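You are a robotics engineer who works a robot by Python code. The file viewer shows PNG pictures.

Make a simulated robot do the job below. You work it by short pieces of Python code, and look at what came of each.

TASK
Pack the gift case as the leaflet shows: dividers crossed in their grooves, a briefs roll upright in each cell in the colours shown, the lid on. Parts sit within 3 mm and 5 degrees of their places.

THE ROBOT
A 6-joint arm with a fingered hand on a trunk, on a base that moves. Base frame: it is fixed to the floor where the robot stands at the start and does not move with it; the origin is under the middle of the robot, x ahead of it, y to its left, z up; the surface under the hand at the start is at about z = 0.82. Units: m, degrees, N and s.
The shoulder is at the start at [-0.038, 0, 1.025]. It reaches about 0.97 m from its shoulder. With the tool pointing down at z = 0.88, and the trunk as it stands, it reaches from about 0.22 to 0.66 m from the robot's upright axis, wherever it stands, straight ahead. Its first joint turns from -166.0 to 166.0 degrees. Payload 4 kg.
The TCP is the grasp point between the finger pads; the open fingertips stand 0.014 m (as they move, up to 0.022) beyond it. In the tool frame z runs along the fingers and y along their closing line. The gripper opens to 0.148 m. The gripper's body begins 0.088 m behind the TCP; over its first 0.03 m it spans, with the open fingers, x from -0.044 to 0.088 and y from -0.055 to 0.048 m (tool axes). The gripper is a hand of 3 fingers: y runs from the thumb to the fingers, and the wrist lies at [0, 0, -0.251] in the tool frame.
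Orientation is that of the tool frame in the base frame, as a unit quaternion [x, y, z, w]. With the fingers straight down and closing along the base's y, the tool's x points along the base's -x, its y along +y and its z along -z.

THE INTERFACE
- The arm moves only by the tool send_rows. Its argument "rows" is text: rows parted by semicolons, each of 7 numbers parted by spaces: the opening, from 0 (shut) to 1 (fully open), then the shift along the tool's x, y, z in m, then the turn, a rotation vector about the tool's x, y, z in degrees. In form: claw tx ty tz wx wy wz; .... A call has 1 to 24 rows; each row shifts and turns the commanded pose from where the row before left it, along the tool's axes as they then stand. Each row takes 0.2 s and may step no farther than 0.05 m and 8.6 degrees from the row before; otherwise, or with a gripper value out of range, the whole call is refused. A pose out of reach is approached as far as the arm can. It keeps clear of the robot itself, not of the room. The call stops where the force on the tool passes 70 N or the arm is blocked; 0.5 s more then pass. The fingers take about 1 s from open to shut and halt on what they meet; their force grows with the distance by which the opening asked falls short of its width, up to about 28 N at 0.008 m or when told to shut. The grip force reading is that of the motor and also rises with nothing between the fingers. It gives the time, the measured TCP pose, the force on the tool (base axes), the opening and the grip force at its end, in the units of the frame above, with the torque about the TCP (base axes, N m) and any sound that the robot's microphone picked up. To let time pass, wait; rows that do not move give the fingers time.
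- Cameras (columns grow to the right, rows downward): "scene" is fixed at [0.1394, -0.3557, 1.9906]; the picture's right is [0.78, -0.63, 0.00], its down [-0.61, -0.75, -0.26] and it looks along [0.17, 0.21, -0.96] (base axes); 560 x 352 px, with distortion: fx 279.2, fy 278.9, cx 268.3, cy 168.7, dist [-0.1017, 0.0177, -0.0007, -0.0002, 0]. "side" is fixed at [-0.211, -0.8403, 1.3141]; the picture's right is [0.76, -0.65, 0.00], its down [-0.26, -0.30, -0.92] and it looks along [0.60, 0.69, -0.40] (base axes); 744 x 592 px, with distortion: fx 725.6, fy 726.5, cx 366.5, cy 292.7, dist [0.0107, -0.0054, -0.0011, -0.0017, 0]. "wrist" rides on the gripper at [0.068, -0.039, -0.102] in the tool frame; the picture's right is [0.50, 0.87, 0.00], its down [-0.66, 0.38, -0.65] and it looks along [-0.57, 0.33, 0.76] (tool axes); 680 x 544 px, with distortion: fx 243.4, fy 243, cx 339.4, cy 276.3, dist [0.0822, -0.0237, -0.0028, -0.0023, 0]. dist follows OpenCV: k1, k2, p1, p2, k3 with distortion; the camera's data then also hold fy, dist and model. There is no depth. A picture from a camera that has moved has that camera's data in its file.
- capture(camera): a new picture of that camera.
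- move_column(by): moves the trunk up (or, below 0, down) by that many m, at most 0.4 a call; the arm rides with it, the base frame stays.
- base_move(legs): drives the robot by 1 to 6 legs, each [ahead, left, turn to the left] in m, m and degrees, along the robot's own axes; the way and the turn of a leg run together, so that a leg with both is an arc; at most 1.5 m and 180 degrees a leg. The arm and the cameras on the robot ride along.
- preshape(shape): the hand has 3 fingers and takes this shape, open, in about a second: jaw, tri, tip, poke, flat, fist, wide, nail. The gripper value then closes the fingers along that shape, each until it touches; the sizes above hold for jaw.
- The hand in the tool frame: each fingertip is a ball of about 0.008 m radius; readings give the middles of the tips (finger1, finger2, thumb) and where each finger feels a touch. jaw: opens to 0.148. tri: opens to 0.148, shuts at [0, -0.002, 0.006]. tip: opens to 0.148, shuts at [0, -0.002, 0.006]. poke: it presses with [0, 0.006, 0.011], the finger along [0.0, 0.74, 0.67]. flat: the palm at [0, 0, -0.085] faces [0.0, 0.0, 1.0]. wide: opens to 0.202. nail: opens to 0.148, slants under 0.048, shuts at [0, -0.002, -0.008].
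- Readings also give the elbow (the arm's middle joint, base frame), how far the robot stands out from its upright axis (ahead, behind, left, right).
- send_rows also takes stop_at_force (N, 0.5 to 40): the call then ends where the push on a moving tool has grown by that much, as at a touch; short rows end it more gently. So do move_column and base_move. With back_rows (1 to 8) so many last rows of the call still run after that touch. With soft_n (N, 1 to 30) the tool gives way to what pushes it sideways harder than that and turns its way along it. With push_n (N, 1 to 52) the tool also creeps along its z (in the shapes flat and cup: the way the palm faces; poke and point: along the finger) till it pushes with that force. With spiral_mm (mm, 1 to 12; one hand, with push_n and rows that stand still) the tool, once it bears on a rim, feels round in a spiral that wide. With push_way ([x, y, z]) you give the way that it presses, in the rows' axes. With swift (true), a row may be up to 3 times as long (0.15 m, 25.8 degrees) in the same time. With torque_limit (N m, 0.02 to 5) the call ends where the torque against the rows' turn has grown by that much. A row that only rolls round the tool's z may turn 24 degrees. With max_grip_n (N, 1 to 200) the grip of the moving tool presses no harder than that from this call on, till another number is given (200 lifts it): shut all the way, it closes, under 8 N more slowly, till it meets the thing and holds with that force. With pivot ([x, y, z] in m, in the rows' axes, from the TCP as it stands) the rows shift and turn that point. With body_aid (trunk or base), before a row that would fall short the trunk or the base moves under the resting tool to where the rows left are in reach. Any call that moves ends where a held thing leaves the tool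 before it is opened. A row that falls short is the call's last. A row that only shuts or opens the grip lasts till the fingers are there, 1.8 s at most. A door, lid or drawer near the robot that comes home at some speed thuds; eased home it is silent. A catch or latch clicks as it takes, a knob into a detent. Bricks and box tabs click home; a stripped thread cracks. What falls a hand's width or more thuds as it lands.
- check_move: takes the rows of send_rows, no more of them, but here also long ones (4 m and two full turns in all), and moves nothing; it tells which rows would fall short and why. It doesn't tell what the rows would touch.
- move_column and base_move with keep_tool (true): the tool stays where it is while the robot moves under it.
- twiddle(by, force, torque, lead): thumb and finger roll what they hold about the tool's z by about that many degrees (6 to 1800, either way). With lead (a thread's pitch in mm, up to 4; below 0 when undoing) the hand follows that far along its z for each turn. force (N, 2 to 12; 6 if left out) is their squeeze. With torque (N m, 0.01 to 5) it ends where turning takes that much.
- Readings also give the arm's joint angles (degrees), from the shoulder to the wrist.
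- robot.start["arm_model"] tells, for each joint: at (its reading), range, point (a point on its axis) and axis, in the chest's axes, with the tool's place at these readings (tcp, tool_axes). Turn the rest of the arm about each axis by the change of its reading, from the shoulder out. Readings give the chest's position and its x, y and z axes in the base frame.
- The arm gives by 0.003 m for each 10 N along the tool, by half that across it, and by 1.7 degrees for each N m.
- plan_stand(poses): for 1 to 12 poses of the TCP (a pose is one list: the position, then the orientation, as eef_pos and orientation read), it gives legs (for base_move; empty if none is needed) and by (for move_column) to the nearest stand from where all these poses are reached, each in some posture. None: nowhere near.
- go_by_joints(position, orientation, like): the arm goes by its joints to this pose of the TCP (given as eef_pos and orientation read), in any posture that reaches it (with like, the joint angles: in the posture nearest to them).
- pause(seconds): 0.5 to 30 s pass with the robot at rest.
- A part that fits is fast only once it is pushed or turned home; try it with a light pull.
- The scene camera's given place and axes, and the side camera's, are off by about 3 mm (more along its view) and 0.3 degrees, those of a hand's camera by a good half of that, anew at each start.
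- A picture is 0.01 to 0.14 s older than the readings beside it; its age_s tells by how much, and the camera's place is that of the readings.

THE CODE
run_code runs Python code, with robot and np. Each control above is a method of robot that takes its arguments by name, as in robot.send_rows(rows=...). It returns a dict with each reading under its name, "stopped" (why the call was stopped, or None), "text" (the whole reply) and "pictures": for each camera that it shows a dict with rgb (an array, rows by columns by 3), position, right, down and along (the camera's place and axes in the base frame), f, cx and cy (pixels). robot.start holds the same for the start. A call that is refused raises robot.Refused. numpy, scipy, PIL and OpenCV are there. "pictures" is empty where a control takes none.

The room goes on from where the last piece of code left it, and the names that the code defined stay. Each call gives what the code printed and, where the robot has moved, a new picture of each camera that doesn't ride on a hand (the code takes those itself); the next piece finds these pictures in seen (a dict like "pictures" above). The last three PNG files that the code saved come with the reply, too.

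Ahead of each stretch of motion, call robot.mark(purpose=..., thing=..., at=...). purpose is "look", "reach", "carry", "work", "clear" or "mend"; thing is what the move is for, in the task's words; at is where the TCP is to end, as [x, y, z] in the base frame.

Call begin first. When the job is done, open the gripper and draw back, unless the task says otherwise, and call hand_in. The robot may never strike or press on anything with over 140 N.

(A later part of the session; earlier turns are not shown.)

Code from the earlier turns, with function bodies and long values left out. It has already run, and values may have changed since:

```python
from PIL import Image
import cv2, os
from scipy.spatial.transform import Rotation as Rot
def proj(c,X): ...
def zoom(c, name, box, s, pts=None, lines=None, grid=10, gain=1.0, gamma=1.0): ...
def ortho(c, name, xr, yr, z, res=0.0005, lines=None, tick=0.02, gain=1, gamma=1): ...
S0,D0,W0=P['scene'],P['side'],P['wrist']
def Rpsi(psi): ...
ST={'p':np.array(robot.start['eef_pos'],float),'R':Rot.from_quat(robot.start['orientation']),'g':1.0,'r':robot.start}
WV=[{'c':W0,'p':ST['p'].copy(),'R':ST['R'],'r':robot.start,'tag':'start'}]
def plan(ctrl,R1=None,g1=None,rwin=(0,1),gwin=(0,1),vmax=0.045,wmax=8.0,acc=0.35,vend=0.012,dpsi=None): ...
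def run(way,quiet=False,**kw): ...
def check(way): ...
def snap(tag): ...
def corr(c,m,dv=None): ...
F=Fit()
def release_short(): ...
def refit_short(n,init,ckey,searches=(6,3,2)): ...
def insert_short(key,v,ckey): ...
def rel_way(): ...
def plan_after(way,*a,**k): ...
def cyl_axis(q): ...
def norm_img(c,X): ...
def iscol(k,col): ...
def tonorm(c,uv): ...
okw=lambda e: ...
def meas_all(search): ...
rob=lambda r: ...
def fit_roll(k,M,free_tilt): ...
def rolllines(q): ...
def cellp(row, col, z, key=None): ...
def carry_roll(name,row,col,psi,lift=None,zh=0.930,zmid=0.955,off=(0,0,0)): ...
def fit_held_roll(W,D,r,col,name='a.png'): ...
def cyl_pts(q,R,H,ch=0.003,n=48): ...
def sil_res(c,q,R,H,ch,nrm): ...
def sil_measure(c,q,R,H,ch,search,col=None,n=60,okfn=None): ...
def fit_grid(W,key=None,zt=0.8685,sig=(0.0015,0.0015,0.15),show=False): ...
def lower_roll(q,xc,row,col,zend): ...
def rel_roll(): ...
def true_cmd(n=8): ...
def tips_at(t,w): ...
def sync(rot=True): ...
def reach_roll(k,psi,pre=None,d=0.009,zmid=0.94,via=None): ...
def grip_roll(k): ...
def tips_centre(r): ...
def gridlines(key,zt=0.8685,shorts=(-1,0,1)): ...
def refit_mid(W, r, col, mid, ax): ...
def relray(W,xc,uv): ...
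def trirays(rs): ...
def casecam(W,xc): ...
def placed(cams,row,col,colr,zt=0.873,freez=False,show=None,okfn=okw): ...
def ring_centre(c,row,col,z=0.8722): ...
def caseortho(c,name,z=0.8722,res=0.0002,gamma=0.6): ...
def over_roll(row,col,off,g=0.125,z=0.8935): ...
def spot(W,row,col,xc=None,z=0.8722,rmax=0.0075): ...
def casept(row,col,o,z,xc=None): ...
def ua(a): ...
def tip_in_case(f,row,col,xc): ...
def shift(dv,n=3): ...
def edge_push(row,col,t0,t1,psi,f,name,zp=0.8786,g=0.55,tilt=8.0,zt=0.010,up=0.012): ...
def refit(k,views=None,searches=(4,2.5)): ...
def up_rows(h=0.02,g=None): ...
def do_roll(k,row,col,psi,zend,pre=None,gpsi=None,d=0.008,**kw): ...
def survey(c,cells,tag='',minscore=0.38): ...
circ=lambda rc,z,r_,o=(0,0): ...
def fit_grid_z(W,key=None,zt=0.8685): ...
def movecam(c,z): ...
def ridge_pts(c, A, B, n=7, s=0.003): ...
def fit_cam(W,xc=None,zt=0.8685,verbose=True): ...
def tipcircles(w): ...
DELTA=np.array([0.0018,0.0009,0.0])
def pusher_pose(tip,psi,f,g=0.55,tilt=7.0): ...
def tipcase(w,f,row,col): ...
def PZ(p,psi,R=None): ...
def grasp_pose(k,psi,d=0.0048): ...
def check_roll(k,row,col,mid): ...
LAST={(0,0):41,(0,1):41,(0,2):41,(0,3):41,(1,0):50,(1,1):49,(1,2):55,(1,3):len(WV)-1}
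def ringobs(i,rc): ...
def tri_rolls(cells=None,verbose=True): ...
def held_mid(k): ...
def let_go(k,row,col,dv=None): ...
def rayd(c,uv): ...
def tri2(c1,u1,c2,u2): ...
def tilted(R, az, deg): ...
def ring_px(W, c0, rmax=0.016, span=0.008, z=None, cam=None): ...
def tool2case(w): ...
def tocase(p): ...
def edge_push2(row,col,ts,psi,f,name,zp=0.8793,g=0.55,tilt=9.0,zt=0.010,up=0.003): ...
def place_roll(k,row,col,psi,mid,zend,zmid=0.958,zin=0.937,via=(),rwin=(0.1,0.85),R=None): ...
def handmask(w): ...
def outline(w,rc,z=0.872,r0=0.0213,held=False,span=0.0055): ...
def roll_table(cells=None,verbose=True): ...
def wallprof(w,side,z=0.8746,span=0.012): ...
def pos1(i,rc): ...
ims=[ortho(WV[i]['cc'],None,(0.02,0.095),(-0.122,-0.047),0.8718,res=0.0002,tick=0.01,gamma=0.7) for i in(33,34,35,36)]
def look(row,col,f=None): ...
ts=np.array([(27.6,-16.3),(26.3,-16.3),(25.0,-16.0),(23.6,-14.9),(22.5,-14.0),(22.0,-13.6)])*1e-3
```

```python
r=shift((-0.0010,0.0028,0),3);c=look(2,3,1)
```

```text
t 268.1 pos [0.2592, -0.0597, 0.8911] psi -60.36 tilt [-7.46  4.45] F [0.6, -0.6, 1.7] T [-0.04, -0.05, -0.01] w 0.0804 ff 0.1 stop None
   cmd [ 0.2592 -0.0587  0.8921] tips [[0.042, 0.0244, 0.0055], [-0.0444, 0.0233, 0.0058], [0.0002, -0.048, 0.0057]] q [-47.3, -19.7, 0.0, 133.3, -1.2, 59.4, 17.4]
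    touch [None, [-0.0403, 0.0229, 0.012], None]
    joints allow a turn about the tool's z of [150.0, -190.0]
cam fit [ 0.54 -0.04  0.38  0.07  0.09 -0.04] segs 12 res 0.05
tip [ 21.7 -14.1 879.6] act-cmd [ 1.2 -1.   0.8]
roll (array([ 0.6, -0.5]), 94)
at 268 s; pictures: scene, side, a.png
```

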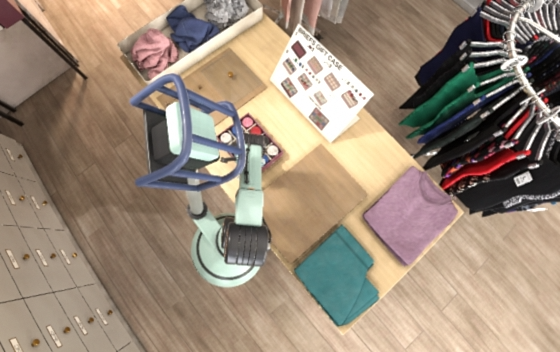

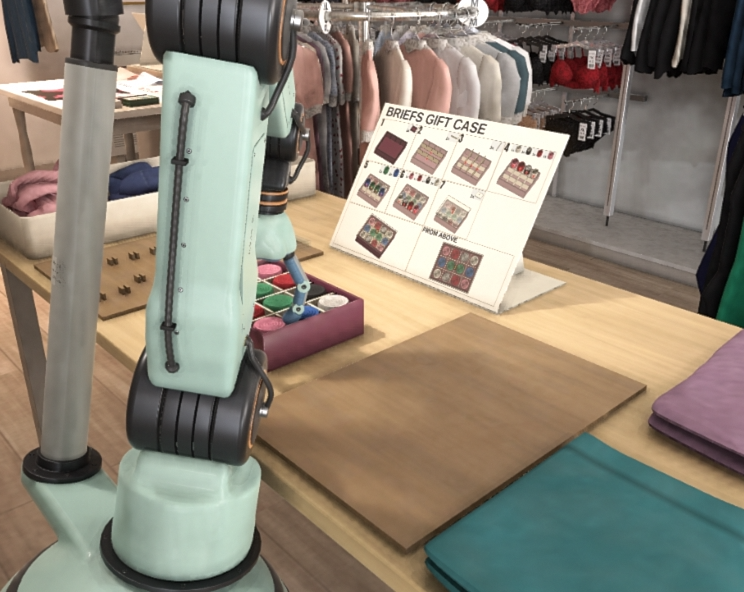

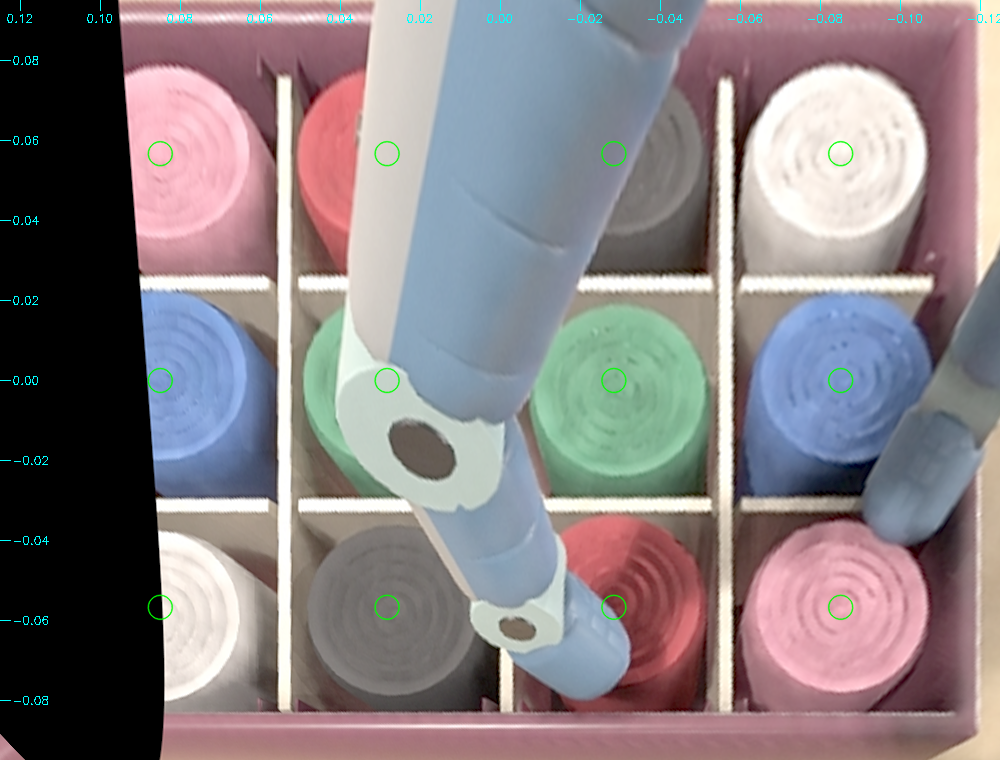

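```python
BIAS=np.array([0.0013,-0.0004,0.0008])
ts=np.array([(21.8,17.2),(21.7,16.2),(21.7,15.0),(21.8,13.8),(21.9,12.9),(21.9,12.6)])*1e-3
r=edge_push2(2,0,ts,-108,0,'white',zp=0.8794,up=0.014)
c=look(2,0,0);print('pink',pos1(len(WV)-1,(2,3)))
```

```text
19 rows: every row is in reach
t 272.0 pos [0.2626, 0.0798, 0.8931] psi -107.73 tilt [-6.54 -6.16] F [0.2, 1.1, 0.6] T [-0.01, -0.01, 0.04] w 0.0803 ff 0.0 stop None
   cmd [0.2612 0.0803 0.8925] tips [[0.042, 0.0244, 0.0055], [-0.0421, 0.0244, 0.0059], [0.0002, -0.048, 0.0057]] q [-66.0, 4.5, 0.0, 109.9, -9.0, 68.9, 88.2]
    joints allow a turn about the tool's z of [80.0, -260.0]
cam fit [ 0.95 -0.01 -0.06 -0.01  0.04 -0.11] segs 14 res 0.06
tip [ 23.   13.3 879.9] act-cmd [2.3 0.5 0.8]
roll (array([-1.6,  1.8]), 80)
pink None
at 272 s; pictures: scene, side, a.png
```

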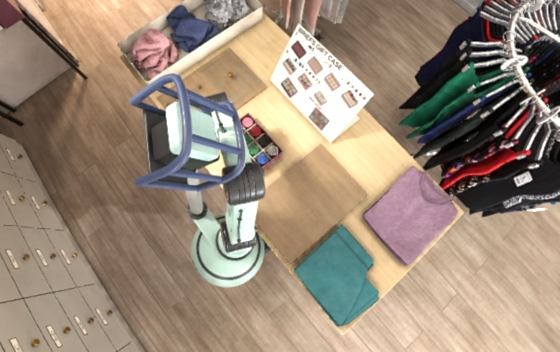

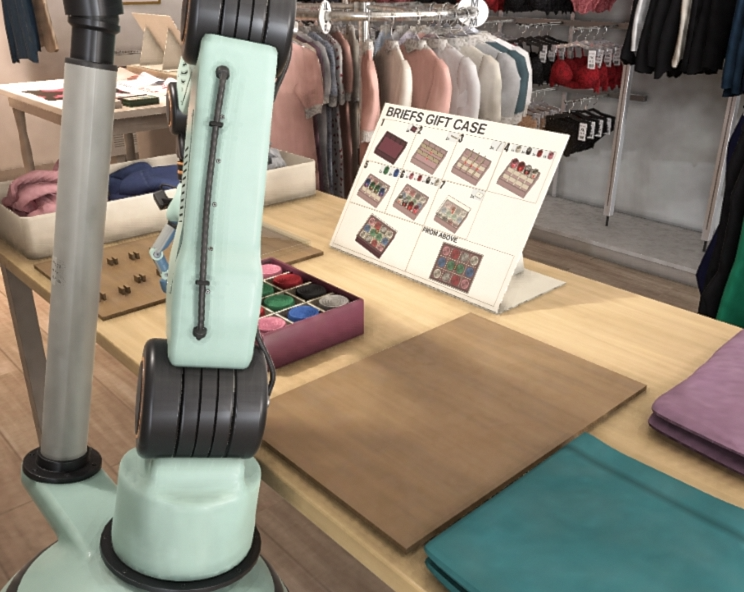

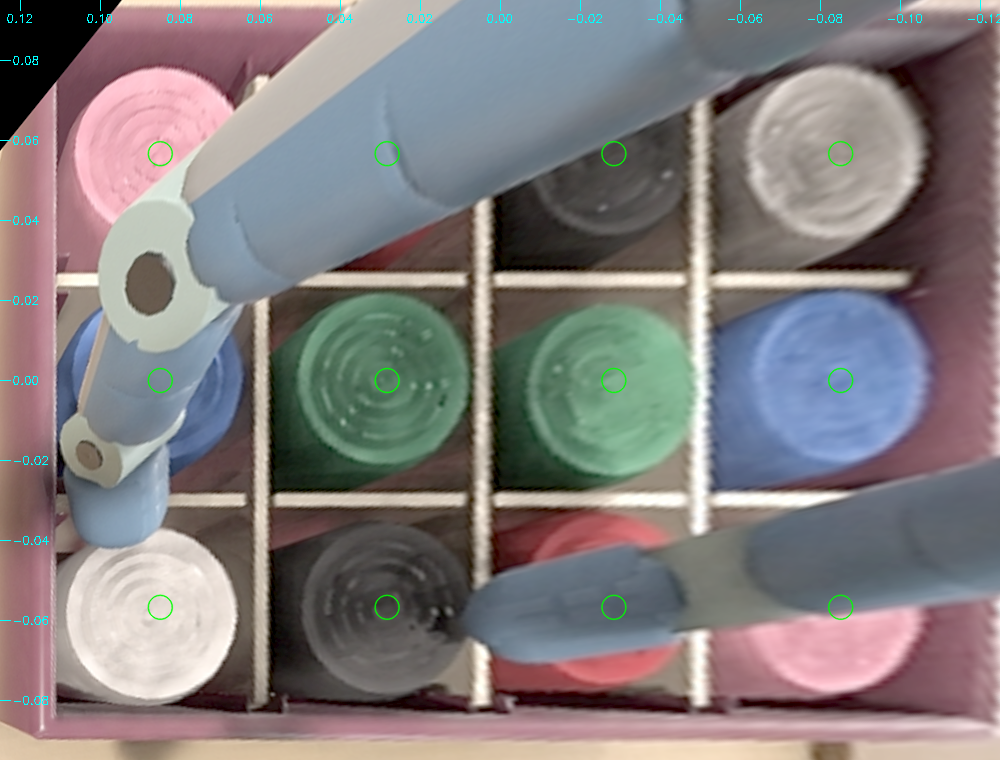

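```python
r=shift((0.0004,-0.0040,0),4);c=look(2,0,0)
```

```text
t 273.1 pos [0.2629, 0.0753, 0.8932] psi -107.82 tilt [-6.61 -6.06] F [0.6, 1.1, 1.7] T [0.1, -0.07, 0.0] w 0.0807 ff 0.1 stop None
   cmd [0.2617 0.0763 0.8925] tips [[0.0426, 0.0249, 0.0066], [-0.0421, 0.0244, 0.0059], [0.0002, -0.048, 0.0057]] q [-65.8, 4.0, 0.0, 110.7, -9.1, 68.5, 88.0]
    touch [[0.0418, 0.0216, 0.0122], None, None]
    joints allow a turn about the tool's z of [80.0, -260.0]
cam fit [ 1.39  0.47 -0.26  0.    0.03 -0.09] segs 13 res 0.08
tip [ 23.4   9.3 877.8] act-cmd [ 1.8  0.2 -0.1]
roll (array([-2. , -0.2]), 84)
at 273 s; pictures: scene, side, a.png
```

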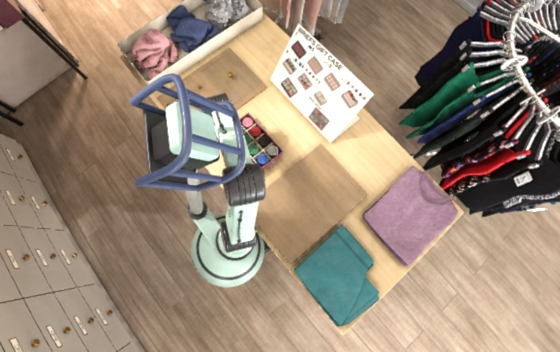

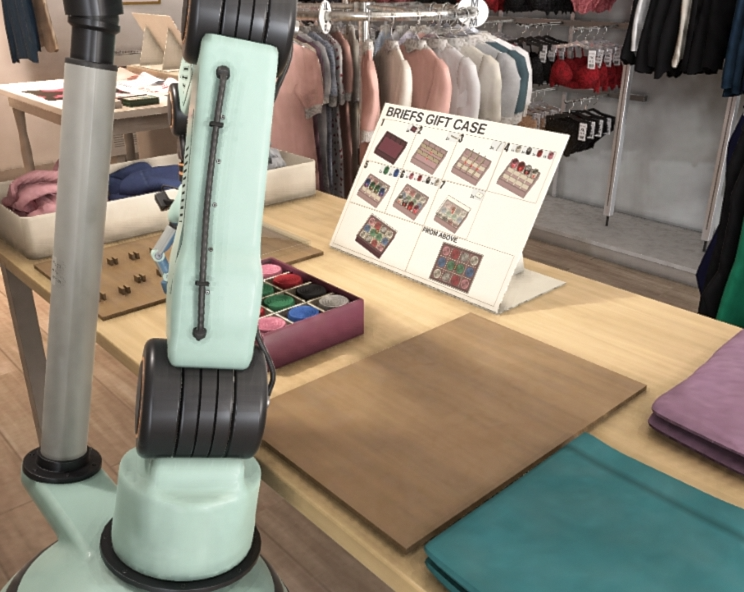

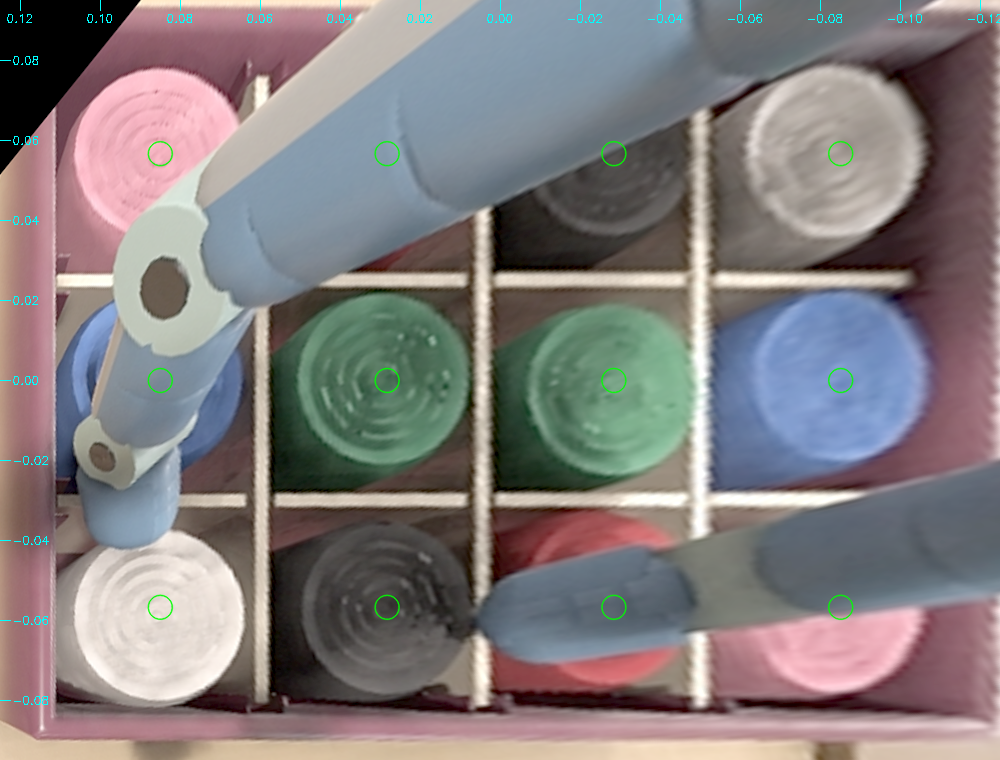

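```python
for i in range(len(WV)):
    c=corr(WV[i]['c'],F.x['wm']);X=np.array([0.48,0.352,0.84]);v=X-c['position'];cs=v@c['along']/np.linalg.norm(v)
    if cs>0.55:
        uv=proj(c,X)
        if 0<uv[0]<680 and 0<uv[1]<544: print(i,WV[i]['tag'],np.round(uv),'dist %.2f'%np.linalg.norm(v),np.round(c['position'],2))
zoom(D0,'a.png',(150,195,340,290),7,grid=20)
ortho(corr(S0,F.x['sm']),'b.png',(0.33,0.63),(0.18,0.52),0.83,res=0.0004)
```

```text
0 start [432. 254.] dist 0.51 [0.33 0.06 1.23]
1 hover d1 [568. 324.] dist 0.40 [0.13 0.42 1.03]
2 grip d1 [613. 368.] dist 0.37 [0.13 0.42 0.97]
9 around d2 [568. 368.] dist 0.34 [0.17 0.44 0.97]
10 grip d2 [568. 368.] dist 0.34 [0.17 0.44 0.97]
13 grip s1 [566. 346.] dist 0.30 [0.21 0.42 0.96]
72 over white2 [464. 358.] dist 0.44 [0.21 0.08 1.04]
73 down white2 [480. 394.] dist 0.42 [0.2  0.07 0.99]
74 free white2 [473. 380.] dist 0.42 [0.21 0.08 1.01]
75 look [428. 366.] dist 0.42 [0.19 0.08 0.99]
76 look [427. 366.] dist 0.42 [0.2  0.08 0.99]
79 down red2 [654. 378.] dist 0.49 [ 0.2  -0.02  0.99]
80 free red2 [639. 363.] dist 0.49 [ 0.2  -0.02  1.01]
at 273 s; pictures: a.png, b.png
```

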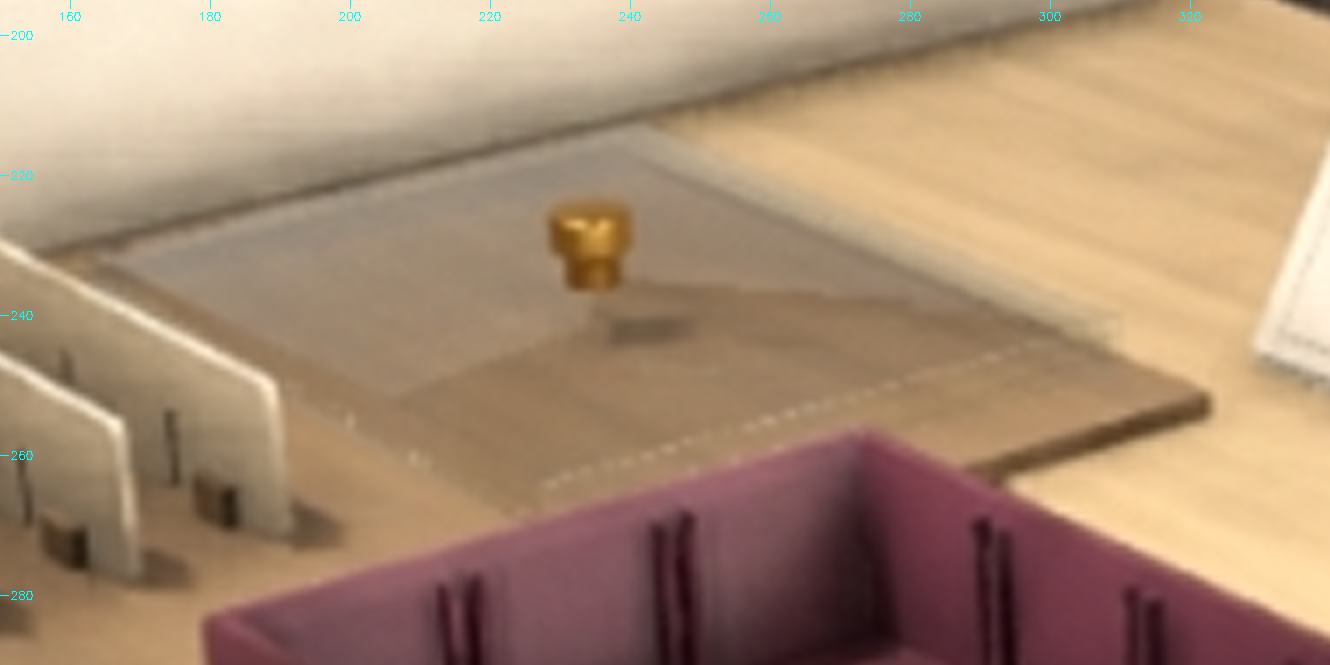

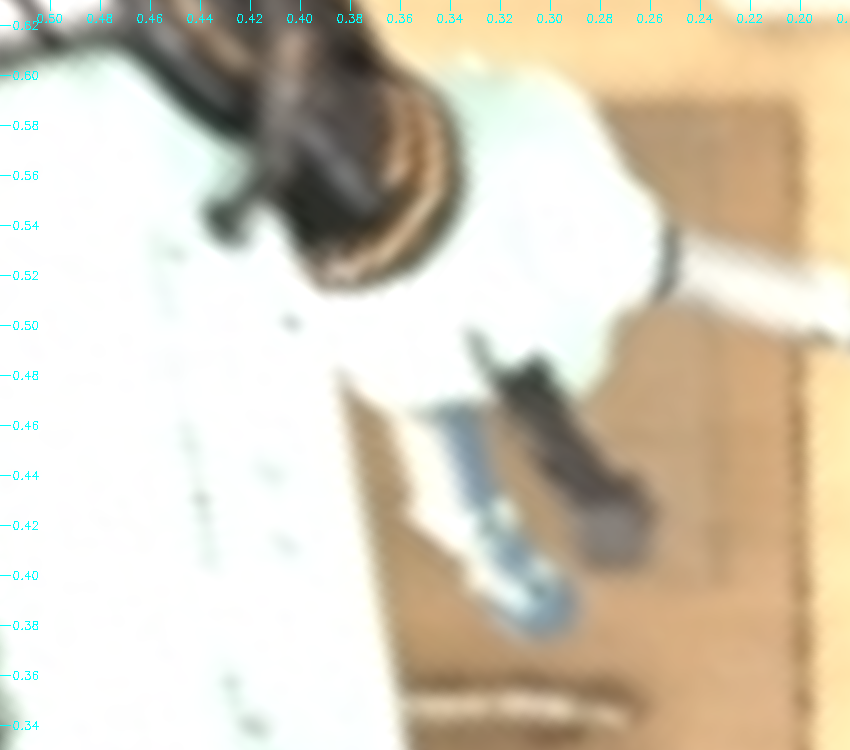

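```python
def enh(o,lo=1,hi=99):
    a=o.astype(np.float32);l,h=np.percentile(a,lo,axis=(0,1)),np.percentile(a,hi,axis=(0,1));return np.clip((a-l)/(h-l)*255,0,255).astype(np.uint8)
a=enh(zoom(WV[13]['c'],None,(490,270,680,450),6,grid=20));Image.fromarray(a).save('a.png')
a=enh(zoom(WV[0]['c'],None,(350,170,520,330),6,grid=20));Image.fromarray(a).save('b.png')
a=zoom(D0,None,(425,185,485,245),14,grid=20);Image.fromarray(a).save('g.png')
```

```text
at 273 s; pictures: a.png, b.png, g.png
```

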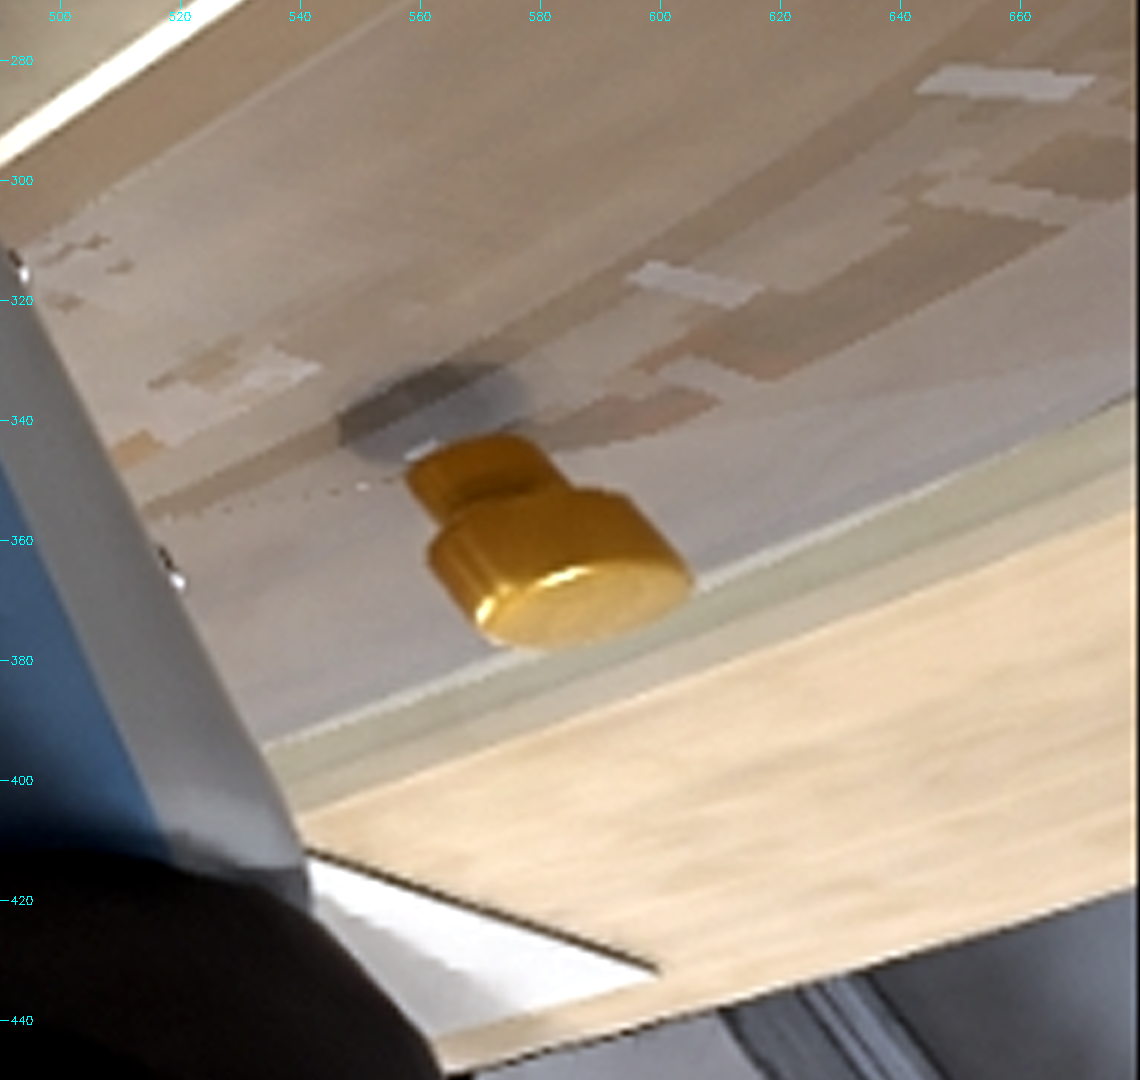

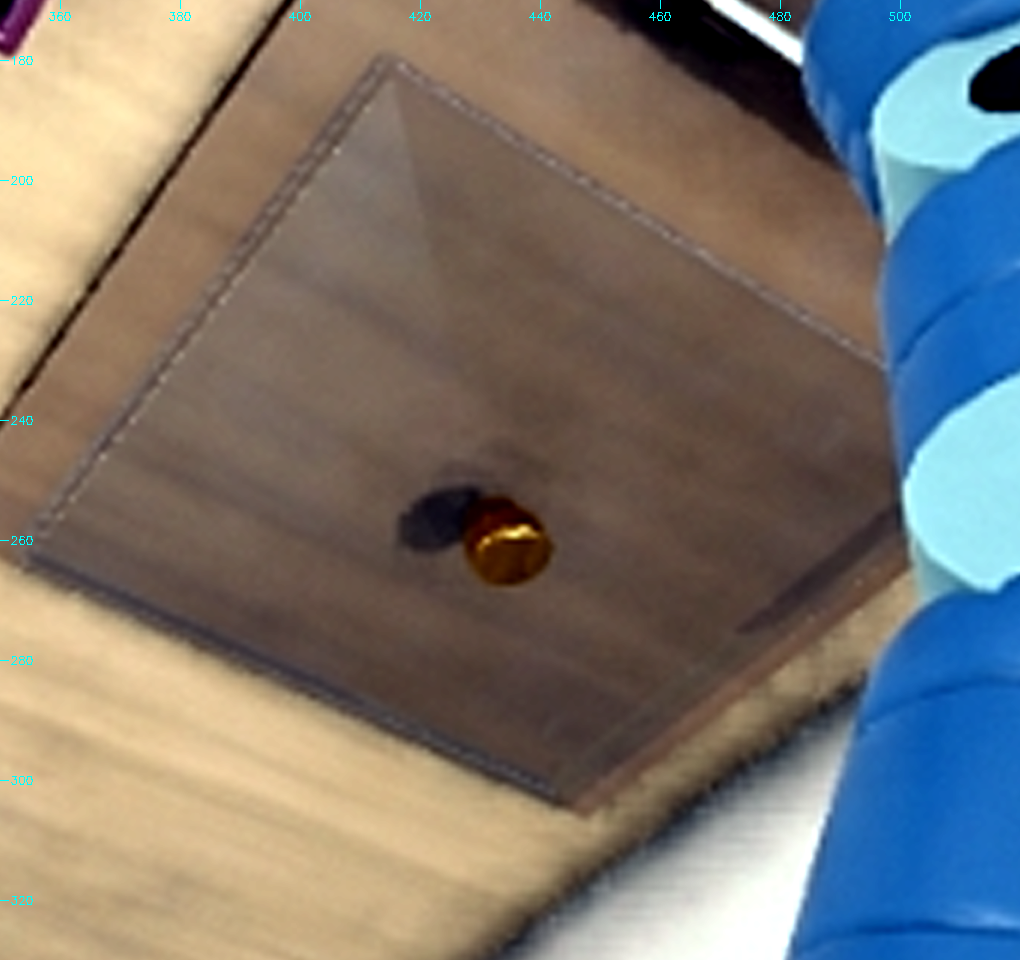

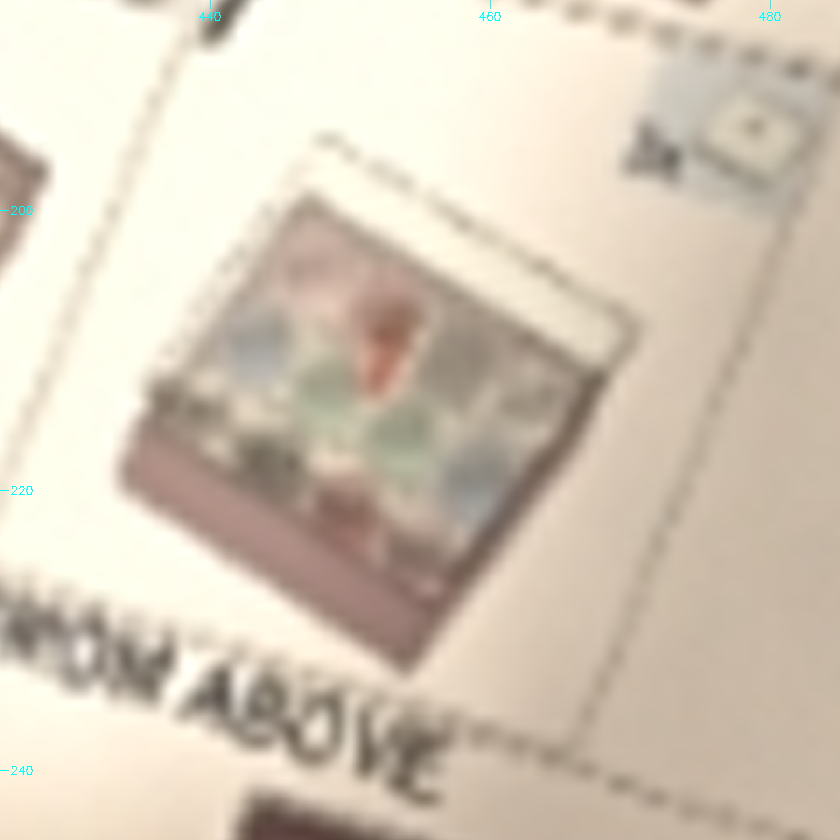

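```python
Dn=robot.capture(camera='side')['pictures']['side'];Sn=robot.capture(camera='scene')['pictures']['scene']
cams={'W0':corr(WV[0]['c'],F.x['wm']),'W1':corr(WV[1]['c'],F.x['wm']),'W13':corr(WV[13]['c'],F.x['wm']),'W72':corr(WV[72]['c'],F.x['wm']),'D':corr(D0,F.x['dm']),'S':corr(Sn,F.x['sm'])}
ims=[]
for n,c in cams.items():
    o=ortho(c,None,(0.35,0.62),(0.20,0.51),0.838,res=0.0006,tick=0.05);g=o.astype(np.float32);m=np.median(g[150:300,150:350],axis=(0,1))
    o=np.clip((g-m)*3+128,0,255).astype(np.uint8);cv2.putText(o,n,(200,40),0,0.8,(255,255,0),2);ims.append(o)
Image.fromarray(np.vstack([np.hstack(ims[:3]),np.hstack(ims[3:])])).save('a.png')
print('knob top',tri2(cams['W13'],(587.5,370.5),cams['W0'],(434.8,262.5)),tri2(cams['W13'],(587.5,370.5),cams['D'],(234.4,225.3)))
print('knob foot',tri2(cams['W13'],(568,347),cams['D'],(234.8,235.3)))
```

```text
knob top (array([0.4829, 0.3525, 0.8615]), np.float64(0.0008287414174710815)) (array([0.4824, 0.3525, 0.862 ]), np.float64(0.0012108728809895745))
knob foot (array([0.4815, 0.3526, 0.8413]), np.float64(0.0016345048654141188))
at 273 s; pictures: a.png
```

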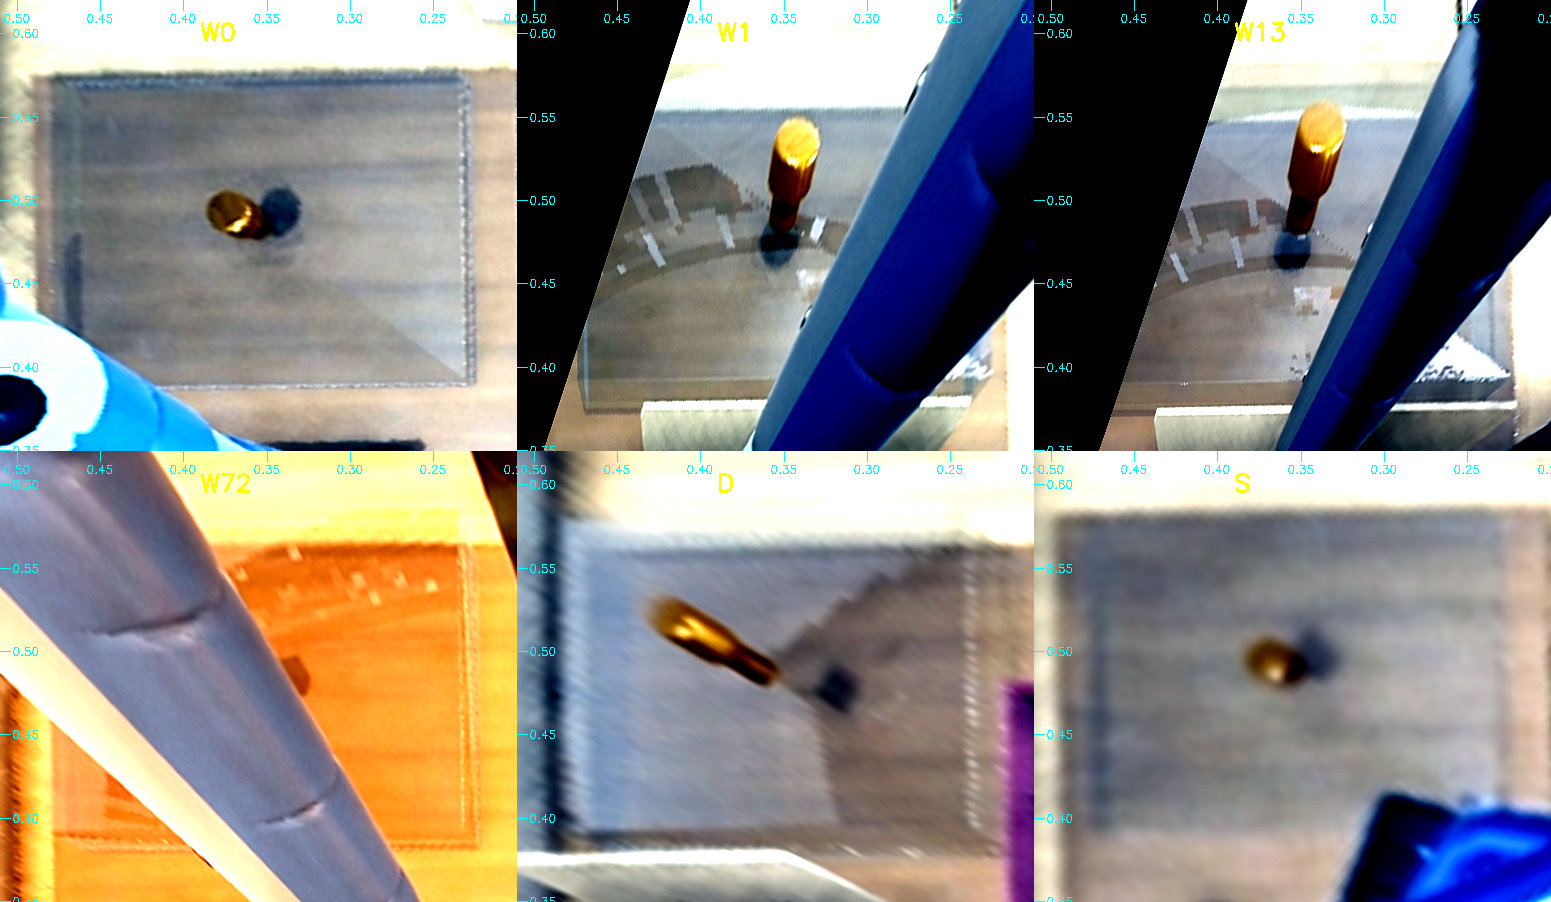

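```python
KN=np.array([0.4826,0.3525,0.8617]);GL=0.34
robot.mark(purpose='reach',thing='lid',at=[0.4826,0.3525,0.862])
p=ST['p'].copy()
way=plan_after(up_rows(0.02),[[p[0]+0.004,p[1]-0.002,0.945],[0.33,0.045,0.96]],Rpsi(-116),GL,rwin=(0.0,1),gwin=(0.05,0.8),vmax=0.04,acc=0.4)
assert check(way);run(way)
W=snap('all in');WV[-1]['cc']=c=fit_cam(W);caseortho(c,'a.png',res=0.00025)
LAST[2,3]=len(WV)-4;LAST[2,0]=len(WV)-2
RT=roll_table(verbose=False);print([(rc,pos1(len(WV)-1,rc)) for rc in((2,0),(2,2),(2,3),(1,3))])
```

```text
7 rows: every row is in reach
t 275.0 pos [0.3306, 0.0449, 0.959] psi -115.99 tilt [-0.16  0.04] F [-0.4, 0.0, 0.0] T [-0.02, 0.01, 0.0] w 0.05 ff 0.1 stop None
   cmd [0.33  0.045 0.96 ] tips [[0.0264, 0.0146, 0.0049], [-0.0253, 0.0153, 0.0043], [0.0002, -0.0319, 0.0053]] q [-58.3, -4.4, 0.0, 106.9, -11.7, 71.1, 87.4]
    joints allow a turn about the tool's z of [80.0, -260.0]
cam fit [-0.04  0.1  -0.17 -0.2   0.01 -0.09] segs 15 res 0.12
(0, 0) pink xy [ 0.9 -0.3] |0.9| z 0.8716 n 10 rms 0.11
(0, 1) red xy [0.6 1.3] |1.5| z 0.8715 n 14 rms 0.17
(0, 2) black xy [ 2.  -0.6] |2.1| z 0.8715 n 12 rms 0.16
(0, 3) white xy [1.3 0.3] |1.3| z 0.8718 n 11 rms 0.17
(1, 0) blue xy [1.9 0.3] |2.0| z 0.8717 n 12 rms 0.17
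(1, 1) green xy [ 1.  -0.2] |1.0| z 0.8714 n 18 rms 0.17
(1, 2) green xy [-1.7 -1.1] |2.0| z 0.8714 n 9 rms 0.24
(1, 3) blue xy [ 1.8 -1.5] |2.3| z 0.8716 n 10 rms 0.20
(2, 0) white xy [-2.1 -0.4] |2.1| z 0.8716 n 2 rms 0.17
(2, 1) black xy [-0.3 -1. ] |1.0| z 0.8715 n 9 rms 0.12
(2, 2) red xy [2.4 0.1] |2.4| z 0.8717 n 1 rms 0.00
(2, 3) pink xy [ 0.4 -0.3] |0.5| z 0.8717 n 2 rms 0.19
[((2, 0), (array([-2.1, -0.6]), 87)), ((2, 2), None), ((2, 3), (array([ 0.2, -0.2]), 97)), ((1, 3), None)]
at 275 s; pictures: scene, side, a.png
```

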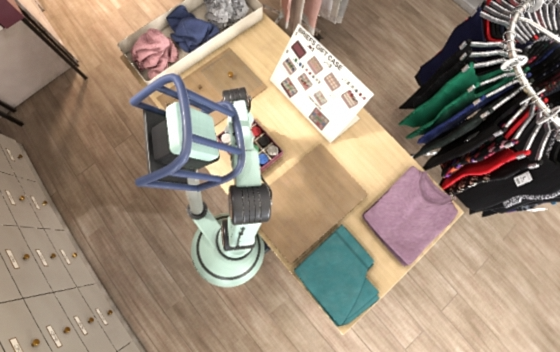

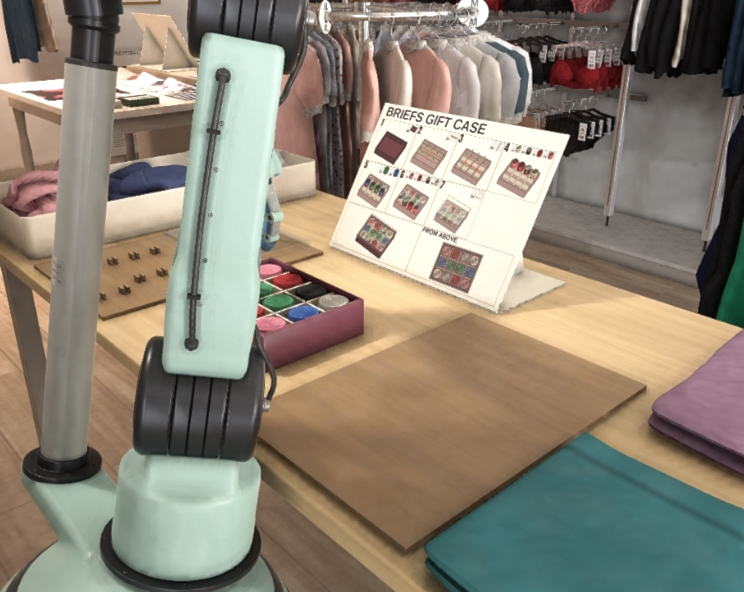

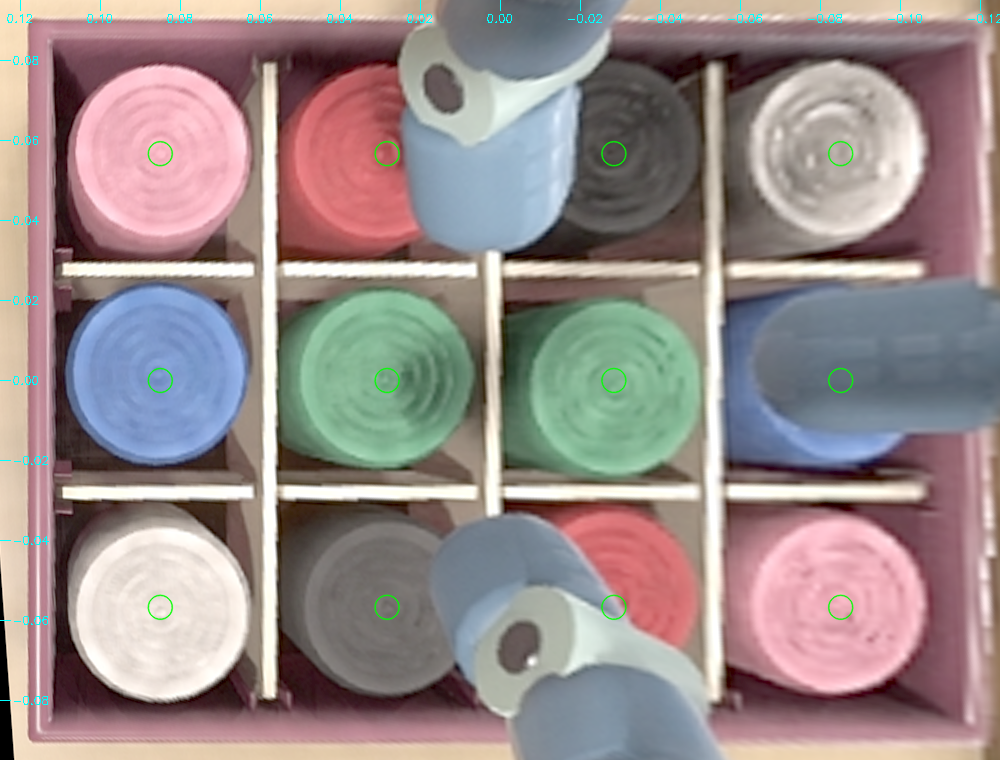

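```python
r=robot.base_move(legs=[[-0.10,0.255,0]]);ST['r']=r;print({k_:r[k_] for k_ in('eef_pos','robot x, y, heading','stopped')})
ST['p']=np.array(r['eef_pos']);ST['R']=Rot.from_quat(r['orientation']);sync()
R=Rpsi(-150+0.8);gp=np.r_[KN[:2],0.8625]-R.apply(DELTA);hov=gp+[0,0,0.032]
way=plan([[hov[0]-0.01,hov[1],0.945],hov],R,GL,rwin=(0,0.85),vmax=0.045,acc=0.35)
assert check(way);r=run(way)
W=snap('over lid');c=corr(W,F.x['wm'])
Image.fromarray(enh(zoom(W,None,(0,0,680,440),2,grid=40))).save('a.png')
o=ortho(c,None,(0.36,0.61),(0.21,0.50),0.840,res=0.00025,tick=0.02);g=o.astype(np.float32);m=np.median(g,axis=(0,1));Image.fromarray(np.clip((g-m)*2.5+128,0,255).astype(np.uint8)).save('b.png')
```

```text
{'eef_pos': [0.2325, 0.293, 0.9589], 'robot x, y, heading': [0.001, -0.006, -0.1], 'stopped': None}
rot off [-0.0481 -0.0401  0.0718]
pos off [-1.0084  0.4432  0.2853]
9 rows: every row is in reach
t 280.1 pos [0.4815, 0.3505, 0.8935] psi -148.93 tilt [-0.14  0.08] F [-0.1, -0.1, -0.5] T [0.01, 0.0, -0.02] w 0.049 ff 0.1 stop None
   cmd [0.4806 0.3524 0.8945] tips [[0.0283, 0.0168, 0.0059], [-0.0282, 0.0161, 0.0063], [0.0002, -0.0325, 0.0058]] q [-39.0, 30.7, 0.0, 60.9, -8.2, 78.2, 98.7]
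    joints allow a turn about the tool's z of [70.0, -270.0]
at 280 s; pictures: scene, side, a.png, b.png
```

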